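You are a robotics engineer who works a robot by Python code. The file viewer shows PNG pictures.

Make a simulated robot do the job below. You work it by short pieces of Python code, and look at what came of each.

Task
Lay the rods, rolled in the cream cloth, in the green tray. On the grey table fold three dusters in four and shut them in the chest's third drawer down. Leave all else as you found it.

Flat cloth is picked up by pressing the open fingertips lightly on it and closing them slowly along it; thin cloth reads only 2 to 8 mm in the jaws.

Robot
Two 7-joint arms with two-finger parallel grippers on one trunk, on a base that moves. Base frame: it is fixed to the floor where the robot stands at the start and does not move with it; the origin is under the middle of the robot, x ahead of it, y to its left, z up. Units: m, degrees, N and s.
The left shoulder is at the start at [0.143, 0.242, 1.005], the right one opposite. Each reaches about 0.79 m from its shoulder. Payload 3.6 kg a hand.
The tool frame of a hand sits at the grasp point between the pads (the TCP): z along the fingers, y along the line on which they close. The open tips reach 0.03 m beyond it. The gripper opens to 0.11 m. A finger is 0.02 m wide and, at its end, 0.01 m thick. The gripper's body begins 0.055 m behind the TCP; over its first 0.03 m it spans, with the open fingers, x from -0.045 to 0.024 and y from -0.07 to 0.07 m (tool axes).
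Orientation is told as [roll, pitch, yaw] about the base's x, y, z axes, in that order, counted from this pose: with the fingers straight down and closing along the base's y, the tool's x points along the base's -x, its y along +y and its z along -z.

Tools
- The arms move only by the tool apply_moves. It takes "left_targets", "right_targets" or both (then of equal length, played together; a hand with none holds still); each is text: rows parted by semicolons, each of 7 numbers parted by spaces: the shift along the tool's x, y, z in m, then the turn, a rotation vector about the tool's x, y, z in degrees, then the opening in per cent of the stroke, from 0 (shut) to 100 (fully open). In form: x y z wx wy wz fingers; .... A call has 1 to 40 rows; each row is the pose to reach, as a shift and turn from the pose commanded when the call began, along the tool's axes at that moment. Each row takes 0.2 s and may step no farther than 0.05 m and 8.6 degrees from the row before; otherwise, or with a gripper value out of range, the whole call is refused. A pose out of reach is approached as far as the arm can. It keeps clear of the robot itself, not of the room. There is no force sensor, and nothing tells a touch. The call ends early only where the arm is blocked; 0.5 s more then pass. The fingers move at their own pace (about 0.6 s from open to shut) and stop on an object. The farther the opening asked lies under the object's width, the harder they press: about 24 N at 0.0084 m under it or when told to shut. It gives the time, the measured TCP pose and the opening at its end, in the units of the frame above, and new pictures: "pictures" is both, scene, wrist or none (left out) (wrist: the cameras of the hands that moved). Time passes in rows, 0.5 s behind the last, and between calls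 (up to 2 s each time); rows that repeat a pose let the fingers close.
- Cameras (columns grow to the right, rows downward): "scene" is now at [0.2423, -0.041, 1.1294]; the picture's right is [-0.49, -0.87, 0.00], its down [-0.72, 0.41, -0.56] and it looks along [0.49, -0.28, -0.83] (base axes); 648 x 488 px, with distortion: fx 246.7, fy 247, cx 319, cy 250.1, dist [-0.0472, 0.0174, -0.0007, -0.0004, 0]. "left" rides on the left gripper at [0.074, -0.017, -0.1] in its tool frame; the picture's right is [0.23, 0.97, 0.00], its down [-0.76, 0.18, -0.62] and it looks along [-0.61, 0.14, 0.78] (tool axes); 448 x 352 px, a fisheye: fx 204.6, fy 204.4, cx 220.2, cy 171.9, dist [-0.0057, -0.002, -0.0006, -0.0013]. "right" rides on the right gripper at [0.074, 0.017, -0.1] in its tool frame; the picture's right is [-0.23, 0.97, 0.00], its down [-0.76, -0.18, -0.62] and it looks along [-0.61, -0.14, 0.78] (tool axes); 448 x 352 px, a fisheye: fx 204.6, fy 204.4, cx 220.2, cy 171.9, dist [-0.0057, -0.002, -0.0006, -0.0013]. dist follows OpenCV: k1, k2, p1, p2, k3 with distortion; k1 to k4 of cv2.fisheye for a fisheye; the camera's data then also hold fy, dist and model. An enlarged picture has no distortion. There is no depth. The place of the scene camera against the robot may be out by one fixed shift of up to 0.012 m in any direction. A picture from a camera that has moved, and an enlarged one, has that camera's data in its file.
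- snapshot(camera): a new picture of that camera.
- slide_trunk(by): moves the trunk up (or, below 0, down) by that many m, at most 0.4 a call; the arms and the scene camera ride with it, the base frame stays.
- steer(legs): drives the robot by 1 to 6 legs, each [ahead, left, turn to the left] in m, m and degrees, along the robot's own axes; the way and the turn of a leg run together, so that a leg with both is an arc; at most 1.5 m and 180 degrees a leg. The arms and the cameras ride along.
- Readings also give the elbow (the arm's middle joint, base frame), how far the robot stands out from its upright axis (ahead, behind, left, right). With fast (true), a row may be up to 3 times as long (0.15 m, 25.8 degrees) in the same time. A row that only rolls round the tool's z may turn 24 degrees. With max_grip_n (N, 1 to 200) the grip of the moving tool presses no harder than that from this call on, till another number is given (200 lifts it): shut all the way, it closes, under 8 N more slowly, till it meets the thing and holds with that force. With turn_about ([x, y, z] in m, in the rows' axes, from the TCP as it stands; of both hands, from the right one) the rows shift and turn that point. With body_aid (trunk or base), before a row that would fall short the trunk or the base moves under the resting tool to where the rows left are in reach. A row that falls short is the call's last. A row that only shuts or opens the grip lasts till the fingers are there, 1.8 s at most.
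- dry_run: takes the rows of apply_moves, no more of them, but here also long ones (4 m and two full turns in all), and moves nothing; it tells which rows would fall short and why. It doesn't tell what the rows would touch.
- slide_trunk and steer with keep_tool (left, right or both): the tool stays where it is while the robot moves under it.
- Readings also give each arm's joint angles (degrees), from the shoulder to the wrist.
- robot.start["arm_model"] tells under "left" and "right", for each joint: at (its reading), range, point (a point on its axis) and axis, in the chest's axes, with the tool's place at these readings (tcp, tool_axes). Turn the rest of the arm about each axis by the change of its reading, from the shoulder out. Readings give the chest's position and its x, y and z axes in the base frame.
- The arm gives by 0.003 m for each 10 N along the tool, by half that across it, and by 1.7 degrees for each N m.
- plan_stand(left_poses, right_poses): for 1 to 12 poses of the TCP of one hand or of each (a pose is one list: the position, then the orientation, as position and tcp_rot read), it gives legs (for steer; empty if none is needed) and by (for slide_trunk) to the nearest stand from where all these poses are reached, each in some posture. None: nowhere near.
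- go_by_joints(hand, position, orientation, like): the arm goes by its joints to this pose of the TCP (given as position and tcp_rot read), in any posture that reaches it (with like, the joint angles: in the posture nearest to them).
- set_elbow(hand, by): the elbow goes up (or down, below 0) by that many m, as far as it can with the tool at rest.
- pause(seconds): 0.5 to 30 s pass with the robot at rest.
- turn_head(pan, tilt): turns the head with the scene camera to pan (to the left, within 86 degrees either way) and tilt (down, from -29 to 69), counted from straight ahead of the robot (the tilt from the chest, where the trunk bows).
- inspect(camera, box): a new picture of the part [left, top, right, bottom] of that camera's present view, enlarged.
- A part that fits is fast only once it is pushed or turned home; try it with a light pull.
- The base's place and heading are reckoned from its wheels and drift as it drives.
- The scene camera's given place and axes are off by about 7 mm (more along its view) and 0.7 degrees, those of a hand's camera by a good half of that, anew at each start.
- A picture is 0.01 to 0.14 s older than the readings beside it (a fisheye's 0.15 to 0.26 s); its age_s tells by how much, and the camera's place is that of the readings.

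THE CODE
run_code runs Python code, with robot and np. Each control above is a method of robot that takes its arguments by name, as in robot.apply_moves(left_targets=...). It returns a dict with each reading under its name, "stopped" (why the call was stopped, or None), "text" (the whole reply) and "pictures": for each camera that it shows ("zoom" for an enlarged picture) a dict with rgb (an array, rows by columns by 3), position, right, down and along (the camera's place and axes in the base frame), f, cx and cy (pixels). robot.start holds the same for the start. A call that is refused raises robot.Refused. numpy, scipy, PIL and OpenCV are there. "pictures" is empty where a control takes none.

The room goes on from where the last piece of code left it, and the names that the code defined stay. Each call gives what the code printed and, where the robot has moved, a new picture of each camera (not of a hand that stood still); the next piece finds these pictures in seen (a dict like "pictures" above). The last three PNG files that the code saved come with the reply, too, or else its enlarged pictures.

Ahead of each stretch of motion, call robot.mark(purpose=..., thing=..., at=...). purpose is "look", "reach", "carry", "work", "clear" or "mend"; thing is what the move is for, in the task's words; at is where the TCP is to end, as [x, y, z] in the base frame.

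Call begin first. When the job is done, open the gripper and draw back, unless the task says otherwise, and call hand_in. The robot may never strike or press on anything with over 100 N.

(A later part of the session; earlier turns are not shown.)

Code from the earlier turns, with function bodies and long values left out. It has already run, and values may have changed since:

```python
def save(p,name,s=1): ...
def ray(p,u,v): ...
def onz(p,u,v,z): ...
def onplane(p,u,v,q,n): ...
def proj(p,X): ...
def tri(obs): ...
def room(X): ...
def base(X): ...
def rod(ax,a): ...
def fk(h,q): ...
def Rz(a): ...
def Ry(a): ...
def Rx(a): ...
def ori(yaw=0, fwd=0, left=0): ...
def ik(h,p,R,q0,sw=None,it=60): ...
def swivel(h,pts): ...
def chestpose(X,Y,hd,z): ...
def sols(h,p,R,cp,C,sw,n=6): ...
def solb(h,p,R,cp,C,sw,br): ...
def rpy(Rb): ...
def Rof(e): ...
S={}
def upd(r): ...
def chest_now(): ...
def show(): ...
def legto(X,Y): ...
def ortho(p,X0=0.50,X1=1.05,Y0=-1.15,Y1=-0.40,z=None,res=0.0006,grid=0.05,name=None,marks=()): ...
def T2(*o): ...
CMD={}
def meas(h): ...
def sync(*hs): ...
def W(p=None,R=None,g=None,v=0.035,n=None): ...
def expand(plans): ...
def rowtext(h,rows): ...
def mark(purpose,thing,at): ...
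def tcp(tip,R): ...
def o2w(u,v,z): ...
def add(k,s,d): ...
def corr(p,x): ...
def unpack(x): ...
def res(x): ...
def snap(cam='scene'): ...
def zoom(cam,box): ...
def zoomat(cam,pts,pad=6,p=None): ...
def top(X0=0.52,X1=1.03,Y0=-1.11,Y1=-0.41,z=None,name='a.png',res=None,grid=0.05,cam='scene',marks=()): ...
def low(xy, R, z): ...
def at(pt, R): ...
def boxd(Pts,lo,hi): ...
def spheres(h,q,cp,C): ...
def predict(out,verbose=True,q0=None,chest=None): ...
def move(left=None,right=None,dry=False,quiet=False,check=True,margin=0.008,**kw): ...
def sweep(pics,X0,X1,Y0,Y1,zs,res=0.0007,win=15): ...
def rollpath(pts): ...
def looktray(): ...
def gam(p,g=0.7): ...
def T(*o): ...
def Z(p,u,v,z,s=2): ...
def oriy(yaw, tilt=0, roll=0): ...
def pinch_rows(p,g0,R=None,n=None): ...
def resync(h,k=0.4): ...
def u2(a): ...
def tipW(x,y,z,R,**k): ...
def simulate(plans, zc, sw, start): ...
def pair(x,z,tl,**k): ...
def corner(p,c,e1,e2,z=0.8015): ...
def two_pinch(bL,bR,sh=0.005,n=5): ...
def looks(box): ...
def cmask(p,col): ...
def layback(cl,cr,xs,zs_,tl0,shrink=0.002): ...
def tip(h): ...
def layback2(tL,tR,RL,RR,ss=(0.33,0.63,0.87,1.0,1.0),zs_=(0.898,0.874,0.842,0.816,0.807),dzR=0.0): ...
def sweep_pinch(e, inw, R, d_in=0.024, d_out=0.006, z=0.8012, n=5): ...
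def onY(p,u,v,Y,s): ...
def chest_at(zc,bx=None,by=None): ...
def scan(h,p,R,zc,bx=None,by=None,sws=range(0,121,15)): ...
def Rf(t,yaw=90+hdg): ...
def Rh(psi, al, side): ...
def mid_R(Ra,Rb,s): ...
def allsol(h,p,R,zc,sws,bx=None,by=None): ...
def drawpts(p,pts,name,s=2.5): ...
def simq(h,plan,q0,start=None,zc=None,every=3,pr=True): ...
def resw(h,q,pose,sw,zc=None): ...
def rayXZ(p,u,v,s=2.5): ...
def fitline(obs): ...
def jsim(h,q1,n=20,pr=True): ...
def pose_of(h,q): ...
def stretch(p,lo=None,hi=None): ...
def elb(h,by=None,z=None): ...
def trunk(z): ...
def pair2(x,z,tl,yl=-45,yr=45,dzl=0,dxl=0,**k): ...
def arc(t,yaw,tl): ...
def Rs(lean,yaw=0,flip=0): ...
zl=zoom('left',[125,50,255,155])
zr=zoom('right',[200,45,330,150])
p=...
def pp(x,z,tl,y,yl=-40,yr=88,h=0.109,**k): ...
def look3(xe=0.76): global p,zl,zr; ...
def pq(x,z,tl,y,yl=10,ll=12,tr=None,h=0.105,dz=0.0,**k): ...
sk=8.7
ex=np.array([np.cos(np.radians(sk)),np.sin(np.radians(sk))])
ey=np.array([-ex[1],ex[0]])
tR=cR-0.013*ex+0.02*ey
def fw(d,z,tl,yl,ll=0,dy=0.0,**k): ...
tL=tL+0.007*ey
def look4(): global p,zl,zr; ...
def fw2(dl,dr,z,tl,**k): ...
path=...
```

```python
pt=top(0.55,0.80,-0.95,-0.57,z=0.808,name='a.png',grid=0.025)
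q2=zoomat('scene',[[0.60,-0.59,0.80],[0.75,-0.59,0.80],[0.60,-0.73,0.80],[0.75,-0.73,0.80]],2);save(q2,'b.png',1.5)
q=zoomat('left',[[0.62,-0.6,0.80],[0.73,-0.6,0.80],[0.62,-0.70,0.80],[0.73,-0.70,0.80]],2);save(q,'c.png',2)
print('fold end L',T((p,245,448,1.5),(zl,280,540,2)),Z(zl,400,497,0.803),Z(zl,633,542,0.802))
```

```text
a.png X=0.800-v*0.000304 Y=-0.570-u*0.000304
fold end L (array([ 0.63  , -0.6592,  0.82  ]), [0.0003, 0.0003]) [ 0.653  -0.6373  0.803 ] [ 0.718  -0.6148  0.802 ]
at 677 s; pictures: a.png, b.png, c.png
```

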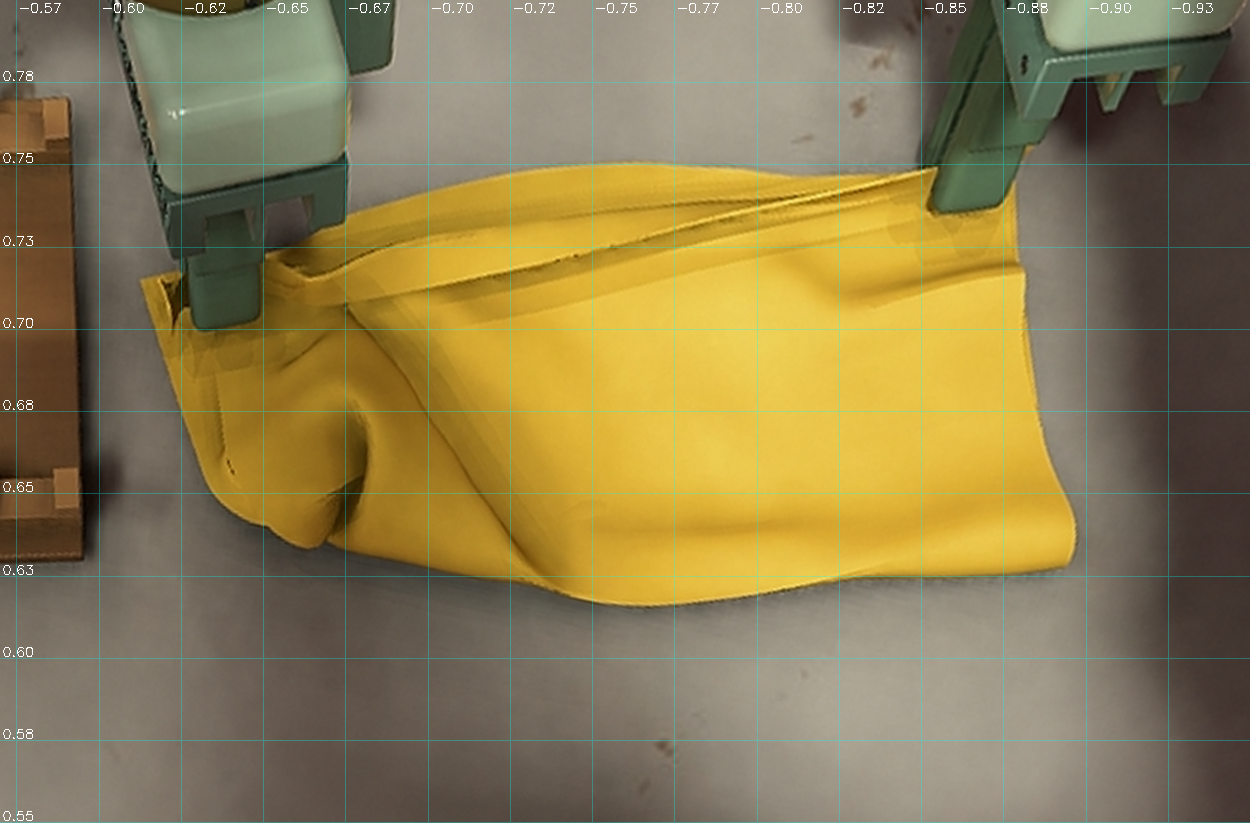

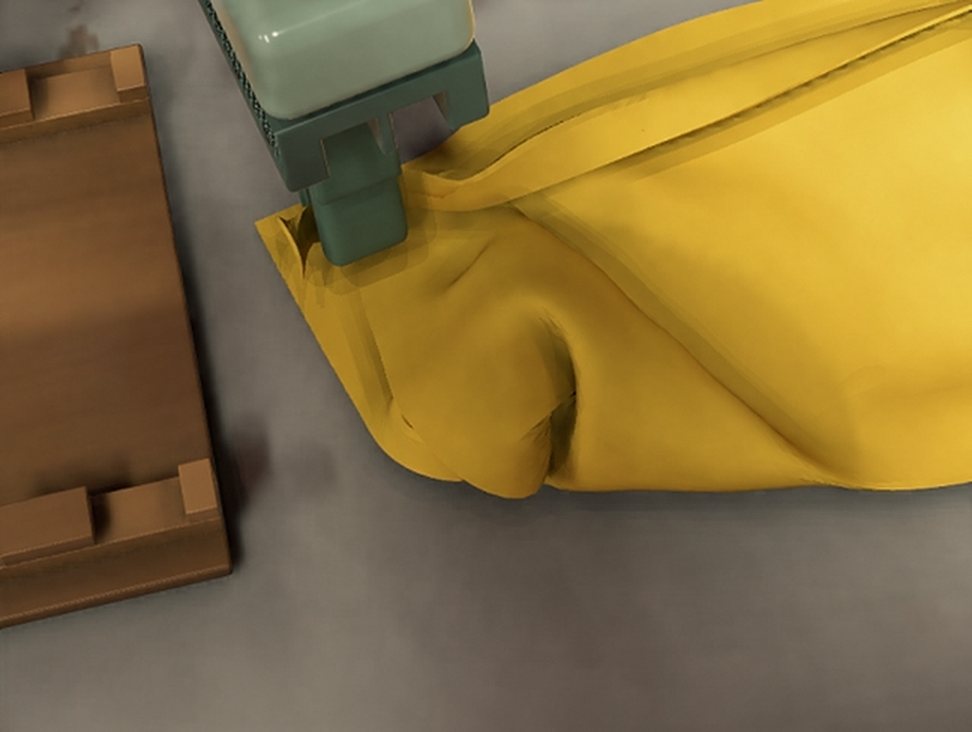

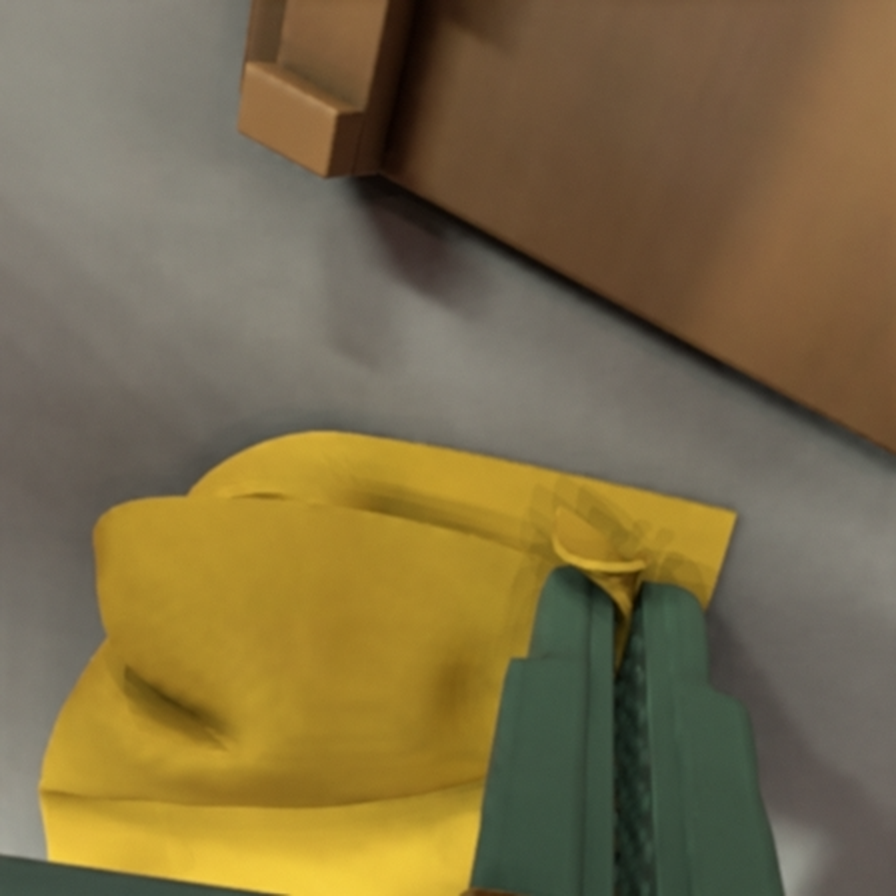

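```python
path2=[fw2(0.027,0.021,0.8135,-7,g=0.036,n=4),fw2(0.046,0.037,0.8135,-1,n=3),fw2(0.046,0.041,0.865,2,v=0.025)]
mark('clear','yellow duster',path2[-1][0]['p'])
move(left=[a for a,b in path2],right=[b for a,b in path2])
look4()
pt=top(0.55,0.80,-0.95,-0.57,z=0.808,name='a.png',grid=0.025)
```

```text
tight {('right', 'shelf'): (0.026, 'hand', 9)}
left at [ 0.7413 -0.6316  0.8952] err mm [-0.2  0.6  0.2] rot [ 0.2 -0.2  0. ] gap 0.036 elb [ 0.59 -0.38  1.13] q [52, 6, -75, 70, 78, -101, 19] chest z 1.3308
right at [ 0.7776 -0.8562  0.8931] err mm [-2.1 -1.2 -1.9] rot [-0.3 -0.1 -0. ] gap 0.0358 elb [ 0.49 -0.94  1.09] q [35, 16, -32, 73, 65, -113, -40] chest z 1.3308
a.png X=0.800-v*0.000304 Y=-0.570-u*0.000304
at 679 s; pictures: scene, right, left, b.png, c.png, a.png
```

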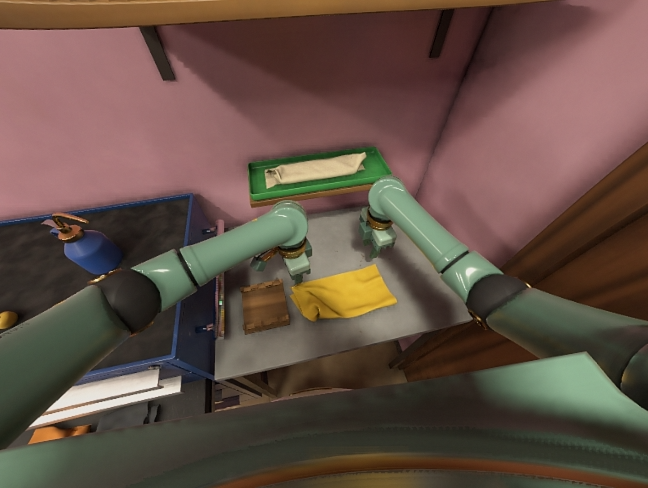

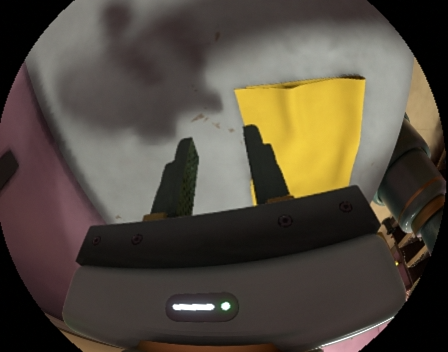

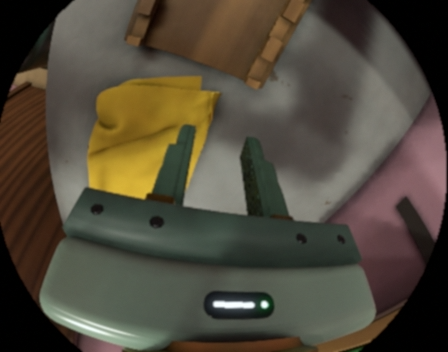

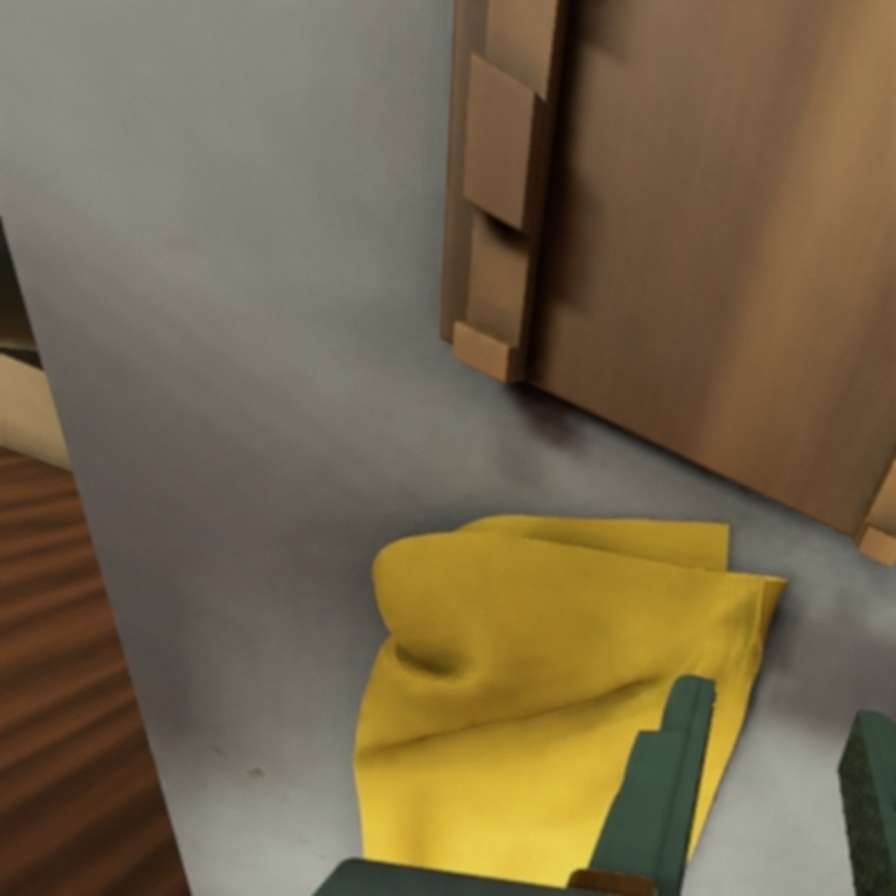

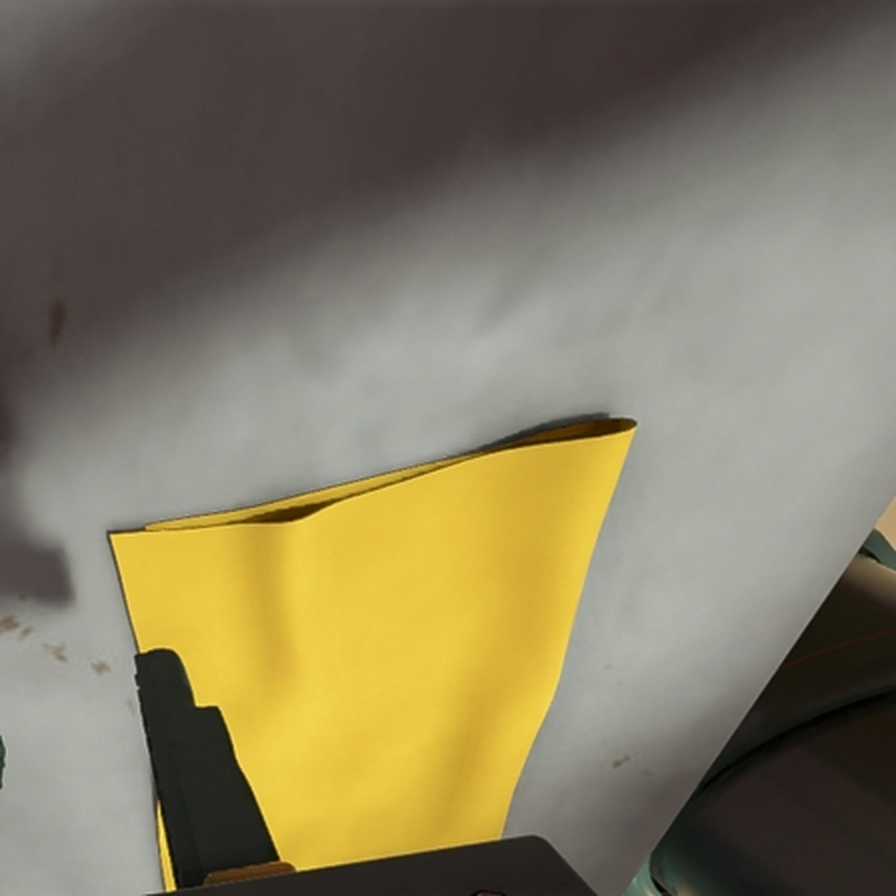

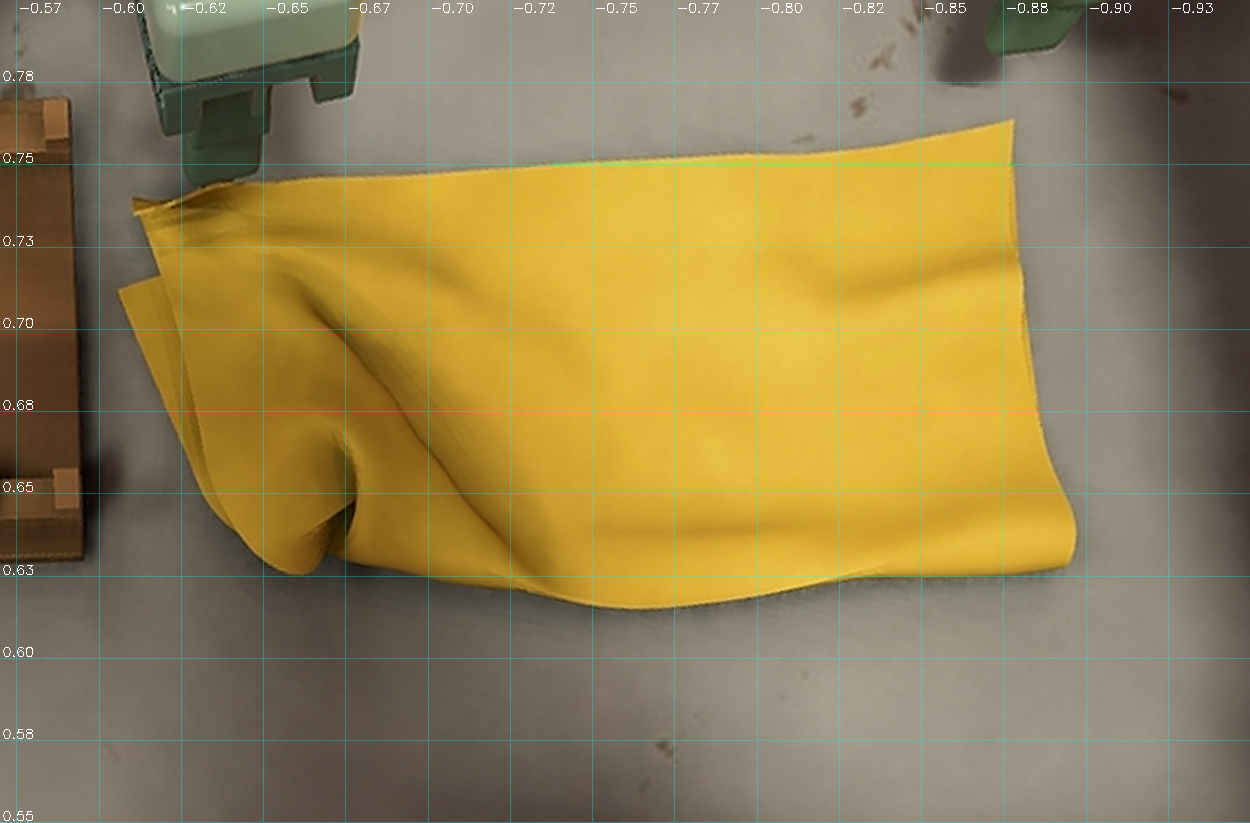

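```python
q2=zoomat('scene',[[0.60,-0.61,0.80],[0.69,-0.61,0.80],[0.60,-0.71,0.80],[0.69,-0.71,0.80]],2);save(stretch(q2),'a.png',1.5)
q=zoomat('left',[[0.60,-0.62,0.80],[0.68,-0.62,0.80],[0.60,-0.70,0.80],[0.68,-0.70,0.80]],2);save(stretch(q),'b.png',2)
q3=zoomat('right',[[0.60,-0.62,0.80],[0.68,-0.62,0.80],[0.60,-0.70,0.80],[0.68,-0.70,0.80]],12);save(stretch(q3),'c.png',2)
```

```text
at 679 s; pictures: a.png, b.png, c.png
```

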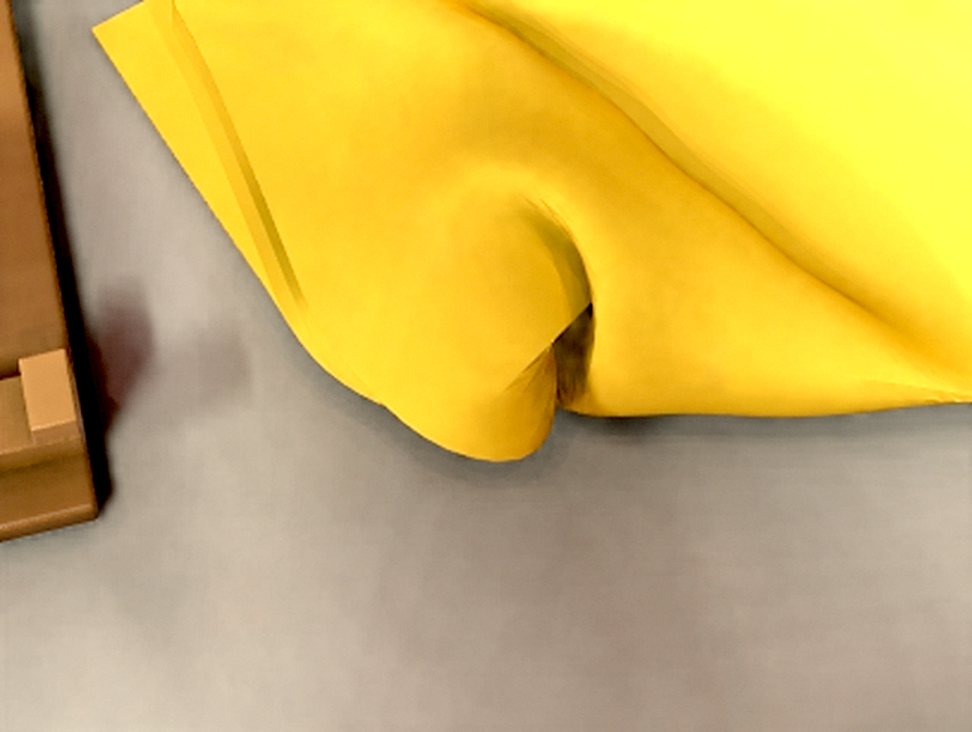

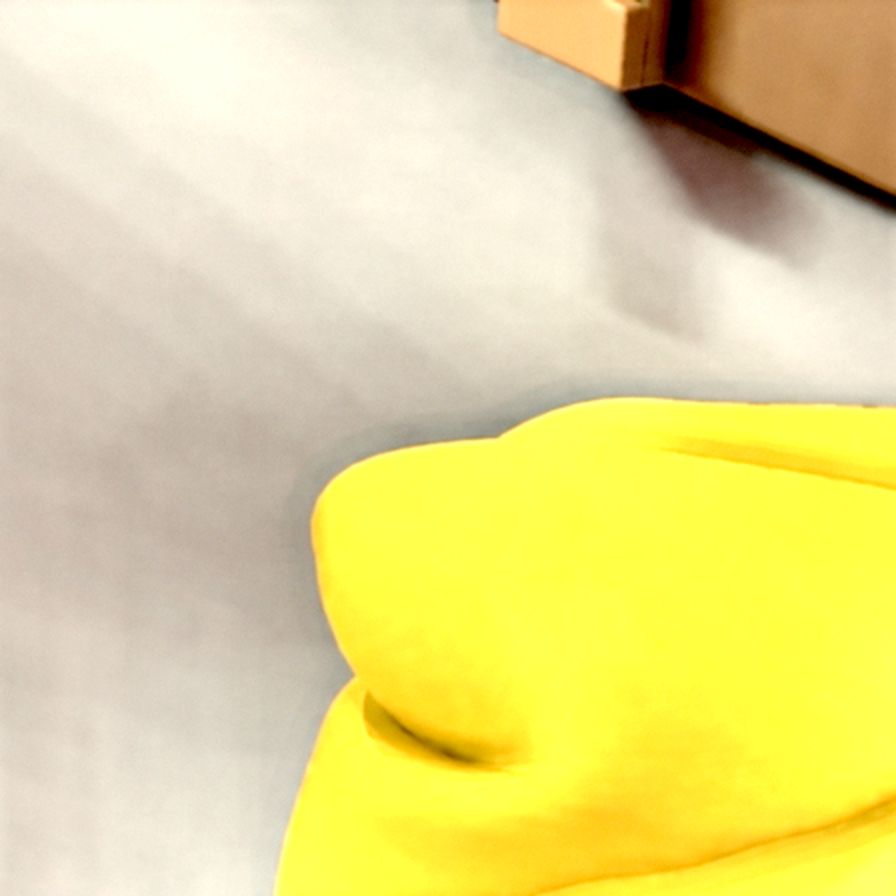

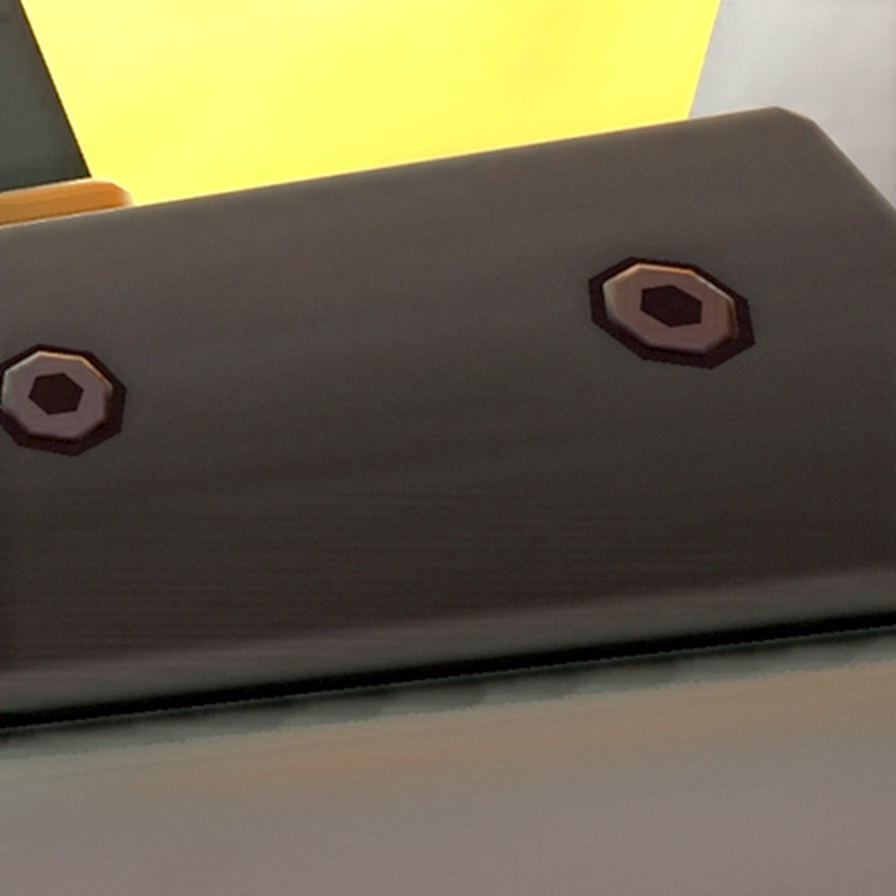

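```python
hd=6.0
RLb=ori(-100,0);cpb=np.array([0.631,-0.654])
Rf=Rs(4,0,180);print(Rf[:,2].round(2),Rf[:,0].round(2))
Lp=[tipW(0.665,-0.648,0.858,ori(-93,0),v=0.02),tipW(*cpb,0.835,RLb,v=0.02)]
Rp=[tipW(0.725,-0.868,0.865,ori(160,0,2),g=0.042,v=0.02),tipW(0.695,-0.872,0.84,Rf,g=0.045,v=0.02)]
mark('mend','yellow duster',Lp[-1]['p'])
move(left=Lp,right=Rp)
zl=zoomat('left',[[0.59,-0.61,0.80],[0.68,-0.61,0.80],[0.59,-0.70,0.80],[0.68,-0.70,0.80]],6);save(zl,'b.png',2)
pt=top(0.55,0.80,-0.95,-0.57,z=0.808,name='a.png',grid=0.025)
```

```text
[-0.01  0.07 -1.  ] [ 0.99  0.1  -0.  ]
left at [ 0.6301 -0.655   0.8649] err mm [-0.9 -1.  -0.1] rot [ 0.  -0.3 -0. ] gap 0.036 elb [ 0.56 -0.38  1.1 ] q [45, 7, -83, 84, 75, -103, 12] chest z 1.3313
right at [ 0.6948 -0.8751  0.8669] err mm [-0.5 -1.  -3. ] rot [ 0.  -0.2 -0. ] gap 0.0449 elb [ 0.43 -1.01  1.09] q [26, 32, -40, 90, 75, -106, -123] chest z 1.3313
a.png X=0.800-v*0.000304 Y=-0.570-u*0.000304
at 682 s; pictures: scene, right, left, b.png, a.png
```

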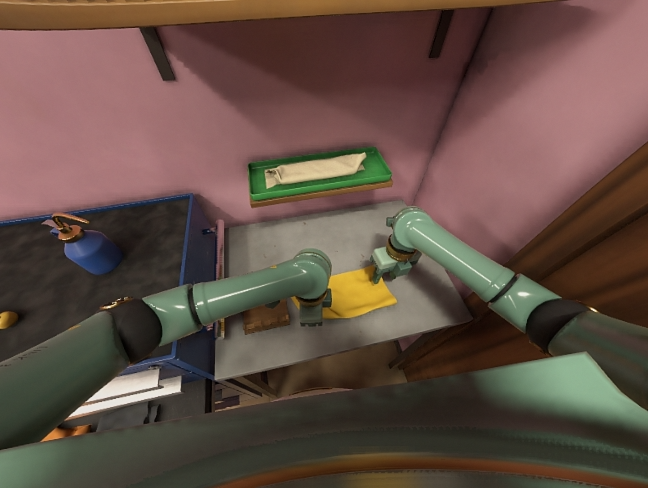

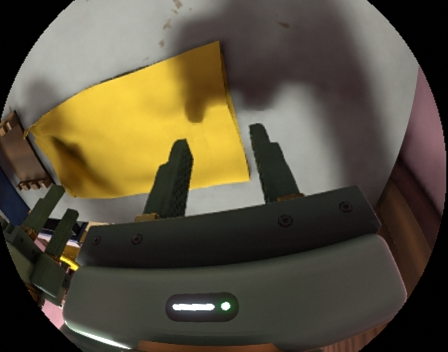

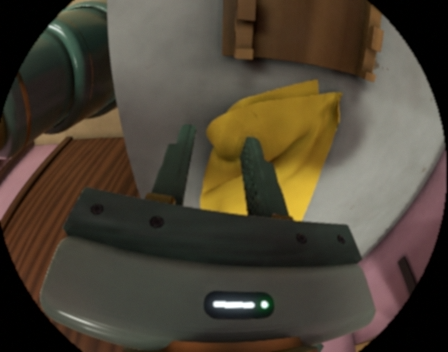

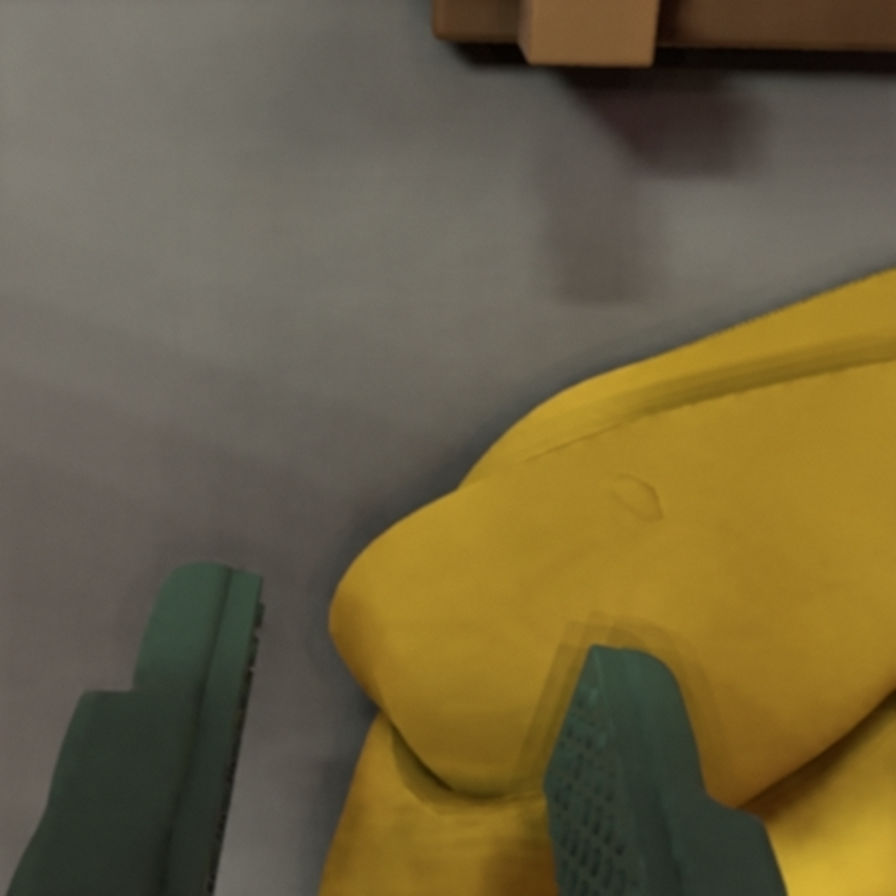

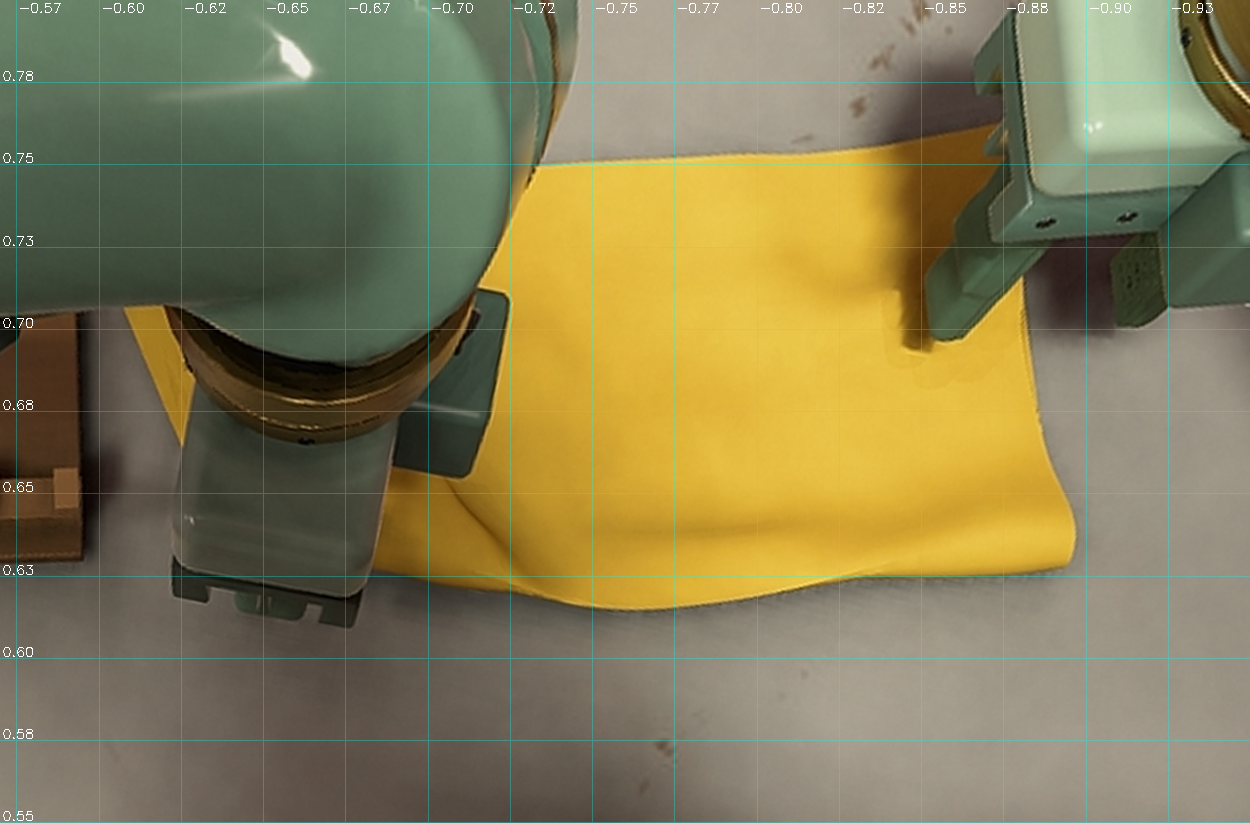

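```python
print('nose',T((q,312,522,2),(zl,330,620,2)))
cpb=np.array([0.631,-0.655])
mark('mend','yellow duster',[0.60,-0.625,0.845])
move(left=[tipW(*cpb,0.806,RLb,v=0.012),tipW(cpb[0]+0.003,cpb[1],0.8055,RLb,g=0.005,n=5),W(g=0.0,n=1),W(n=1)])
if S['left_finger_gap']>0.0012:
    move(left=[tipW(0.620,-0.642,0.815,ori(-98,0),v=0.012),tipW(0.598,-0.624,0.813,ori(-92,4),v=0.012)])
zl=zoomat('left',[[0.57,-0.60,0.80],[0.75,-0.60,0.80],[0.57,-0.72,0.80],[0.75,-0.72,0.80]],6);save(zl,'b.png',2)
zr=zoomat('right',[[0.57,-0.60,0.80],[0.77,-0.60,0.80],[0.57,-0.90,0.80],[0.77,-0.90,0.80]],6);save(zr,'c.png',2)
pt=top(0.55,0.80,-0.95,-0.57,z=0.808,name='a.png',grid=0.025)
```

```text
nose (array([ 0.6218, -0.6607,  0.8148]), [0.0012, 0.0012])
left at [ 0.6338 -0.6544  0.8342] err mm [-0.2  0.6 -1.3] rot [ 0.2 -0.1 -0.1] gap 0.0077 elb [ 0.55 -0.39  1.09] q [43, 6, -84, 78, 71, -97, 7] chest z 1.3313
left at [ 0.5963 -0.6247  0.8432] err mm [ 0.4 -0.7  0.3] rot [ 0.2 -0.  -0. ] gap 0.0076 elb [ 0.54 -0.34  1.08] q [39, 14, -86, 94, 65, -102, 24] chest z 1.3313
a.png X=0.800-v*0.000304 Y=-0.570-u*0.000304
at 691 s; pictures: scene, left, b.png, c.png, a.png
```

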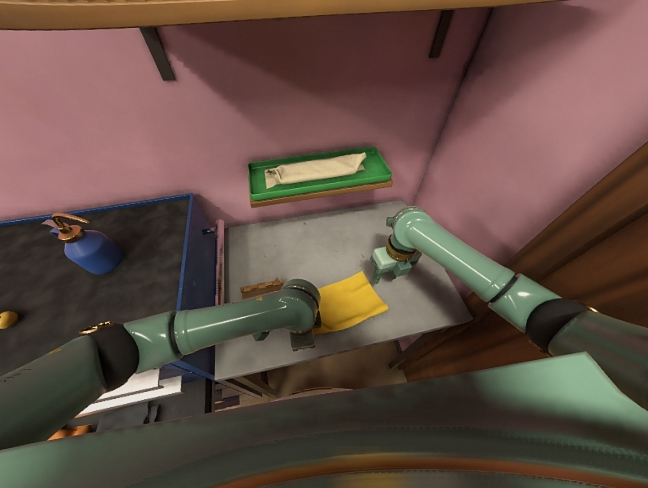

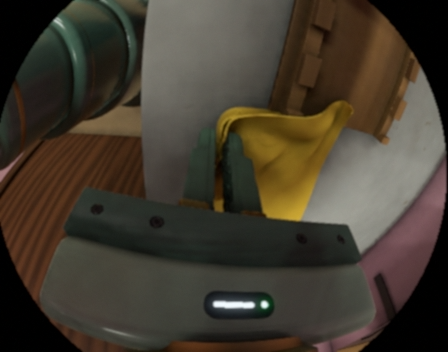

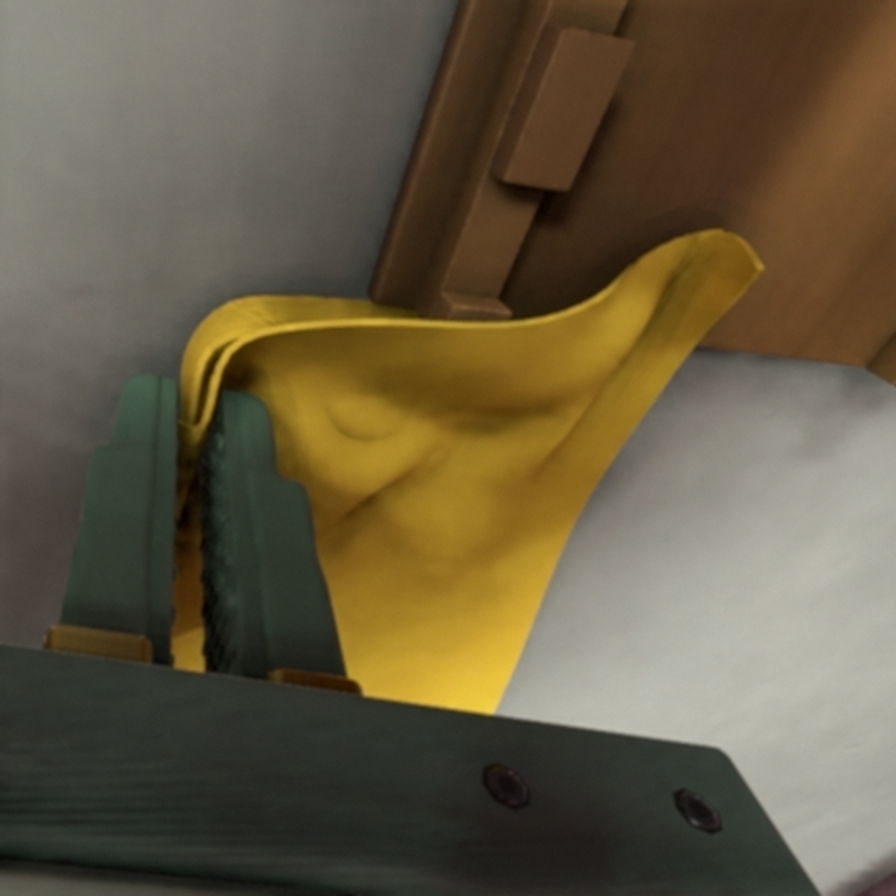

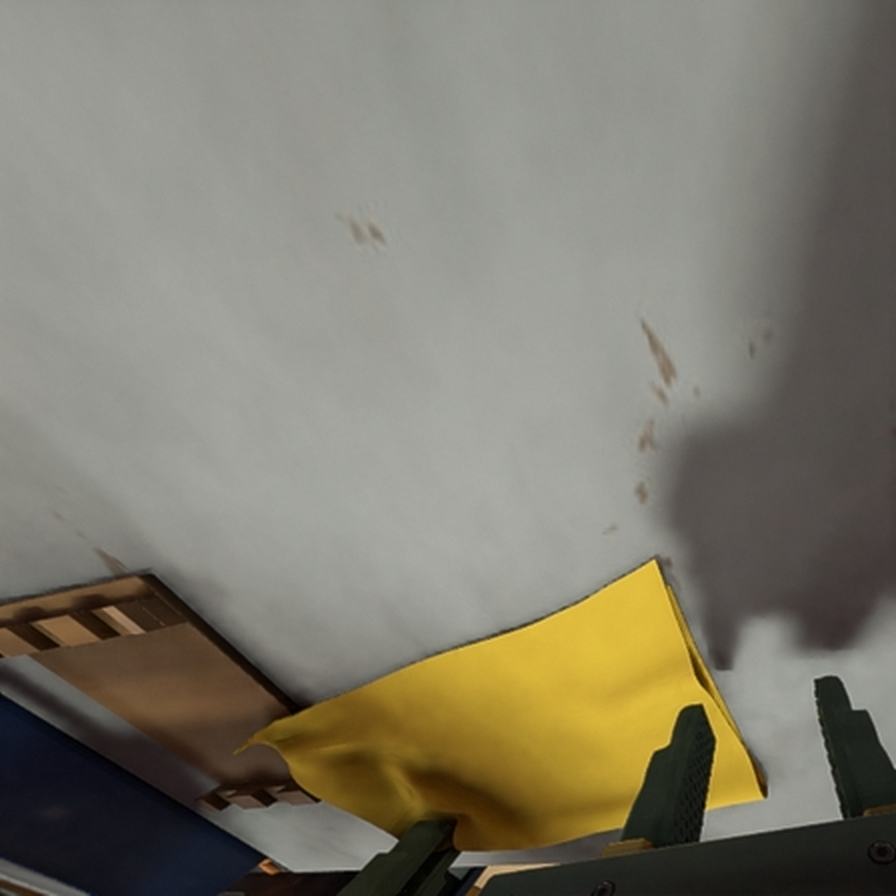

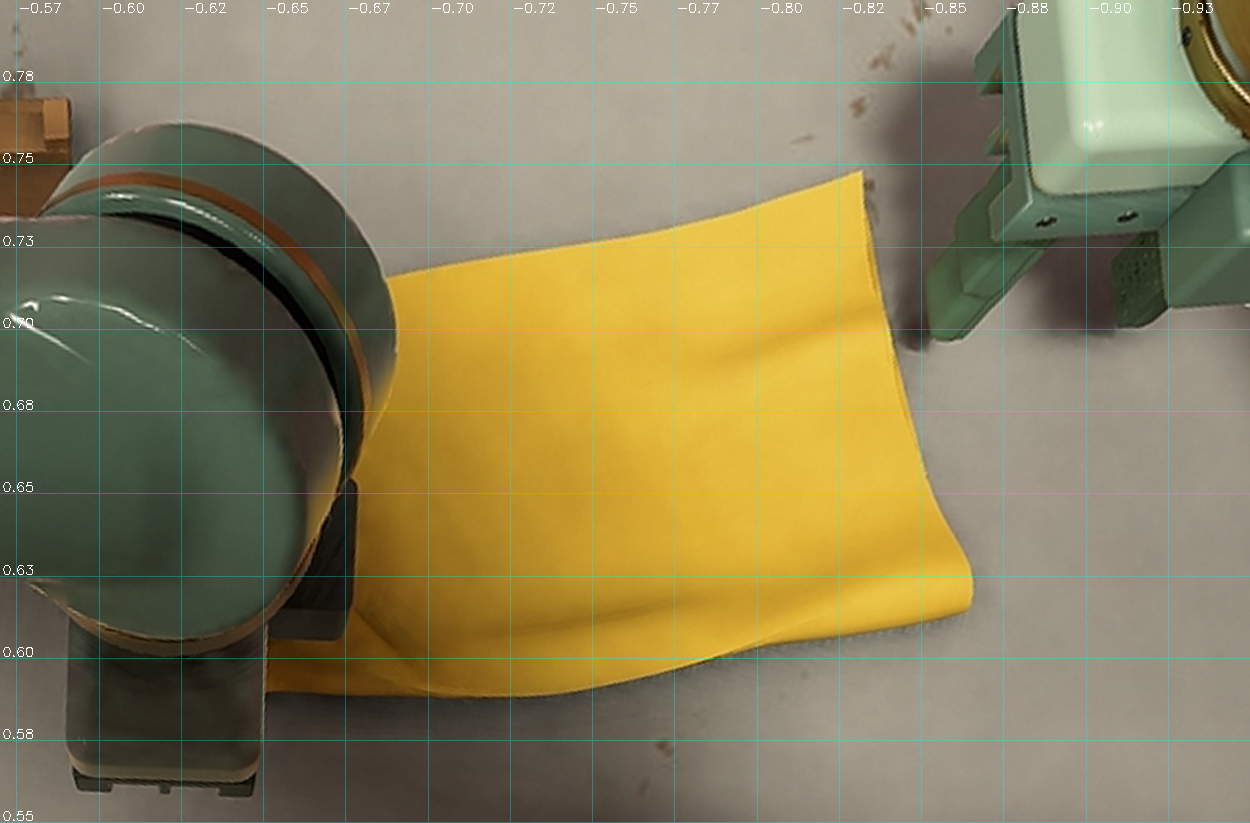

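```python
hd=13.0
inw=np.array([-np.sin(np.radians(hd)),np.cos(np.radians(hd))])
E0=np.array([0.682,-0.8445]);Rf=Rs(4,0,180)
p0,g0,rows=sweep_pinch(E0,inw,Rf,0.036,0.009,0.8013,6)
Lp=[tipW(0.590,-0.624,0.813,ori(-92,2),g=0.03,n=3),tipW(0.592,-0.626,0.85,ori(-92,0),v=0.02)]
Rp=[W(p0+[0.003,-0.015,0.028],Rf,g=g0,n=3),W(p0+[0,0,0.012],Rf,v=0.02)]
mark('reach','yellow duster',p0)
move(left=Lp,right=Rp)
zl=zoomat('left',[[0.56,-0.58,0.80],[0.72,-0.58,0.80],[0.56,-0.70,0.80],[0.72,-0.70,0.80]],6);save(zl,'b.png',2)
zr=zoomat('right',[[0.60,-0.78,0.80],[0.76,-0.78,0.80],[0.60,-0.88,0.80],[0.76,-0.88,0.80]],6);save(zr,'c.png',2)
```

```text
left at [ 0.593  -0.6249  0.8799] err mm [ 1.   1.1 -0.1] rot [-0.1 -0.2  0. ] gap 0.0298 elb [ 0.55 -0.34  1.09] q [42, 14, -84, 99, 76, -109, 28] chest z 1.3313
right at [ 0.6773 -0.8345  0.8422] err mm [-2.2 -1.2 -1. ] rot [-0.2 -0.   0.1] gap 0.0449 elb [ 0.43 -0.99  1.07] q [24, 28, -44, 89, 70, -103, -127] chest z 1.3313
at 693 s; pictures: scene, right, left, b.png, c.png
```

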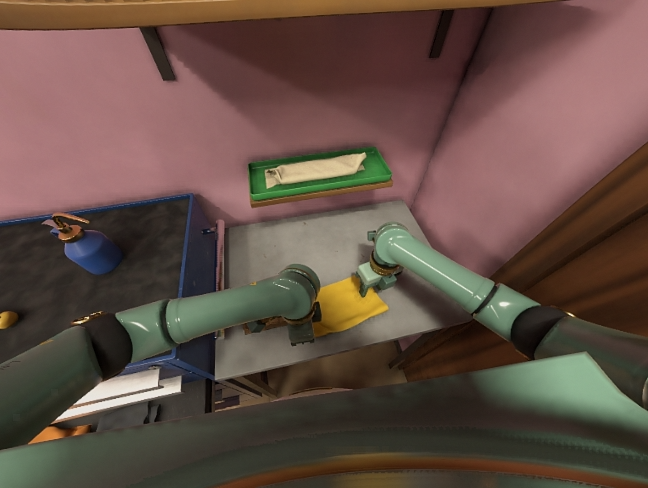

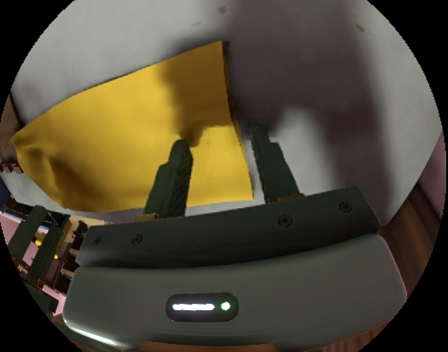

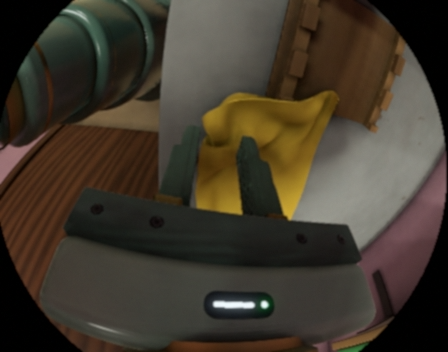

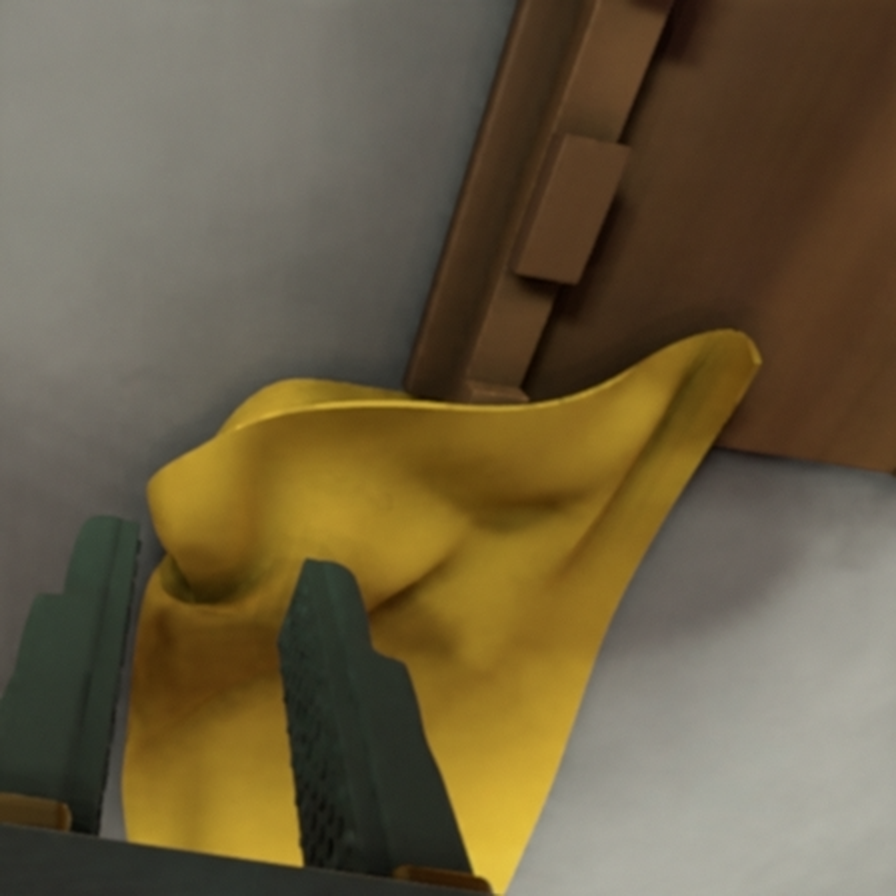

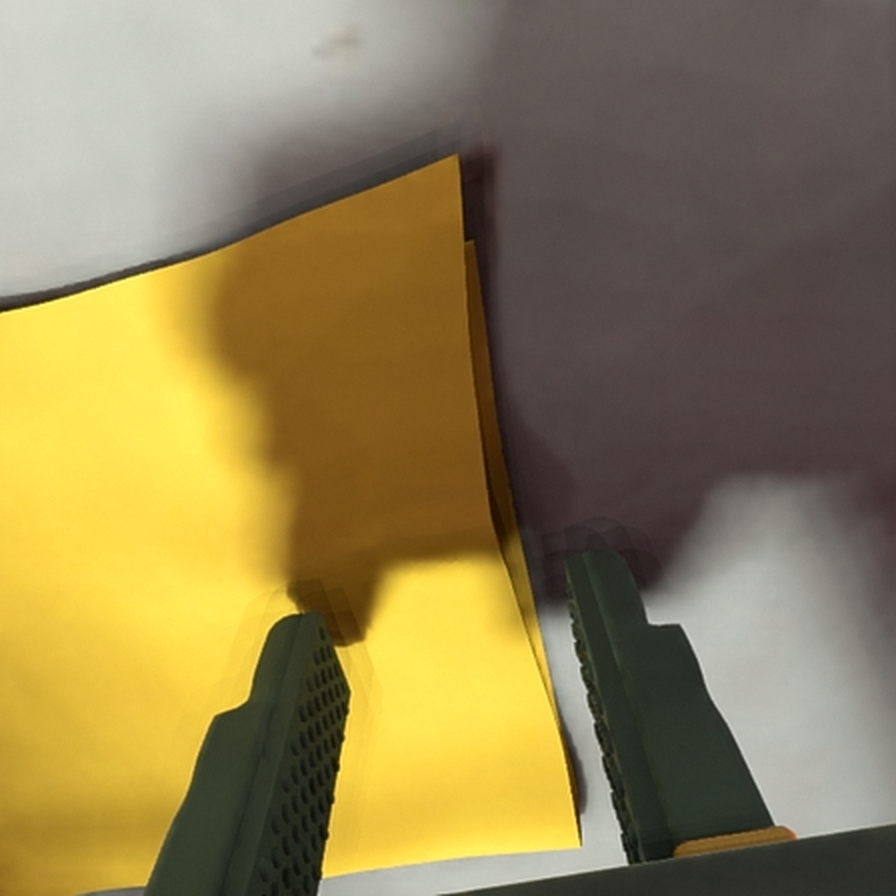

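```python
e=meas('right')[0]-CMD['right'][0]
Ee=[Z(zr,u,v,0.802)[:2] for u,v in[(500,440),(545,660),(565,760)]];print(Ee,[(x-E0)@inw for x in Ee],e)
off=np.mean([(x-E0)@inw for x in Ee[1:]]);E1=E0+inw*off
p0,g0,rows=sweep_pinch(E1,inw,Rf,0.036,0.009,0.8013,6)
for w in rows:
    if w['p'] is not None: w['p']=w['p']-e*[1,1,0.8]
mark('reach','yellow duster',rows[1]['p'])
move(right=rows)
print(S['right_finger_gap'])
zr=zoomat('right',[[0.60,-0.78,0.80],[0.76,-0.78,0.80],[0.60,-0.88,0.80],[0.76,-0.88,0.80]],6);save(zr,'c.png',2)
```

```text
[array([ 0.7097, -0.8395]), array([ 0.6646, -0.8509]), array([ 0.6373, -0.8576])] [np.float64(-0.0013928781270171353), np.float64(-0.0023049487802647424), np.float64(-0.002753748707328738)] [-0.0022 -0.0012 -0.001 ]
right at [ 0.6759 -0.8172  0.8325] err mm [-1.8 -1.5  1.3] rot [-0.   0.1  0.1] gap 0.0072 elb [ 0.43 -0.98  1.07] q [24, 25, -44, 86, 68, -102, -127] chest z 1.3313
0.0072
at 700 s; pictures: scene, right, c.png
```

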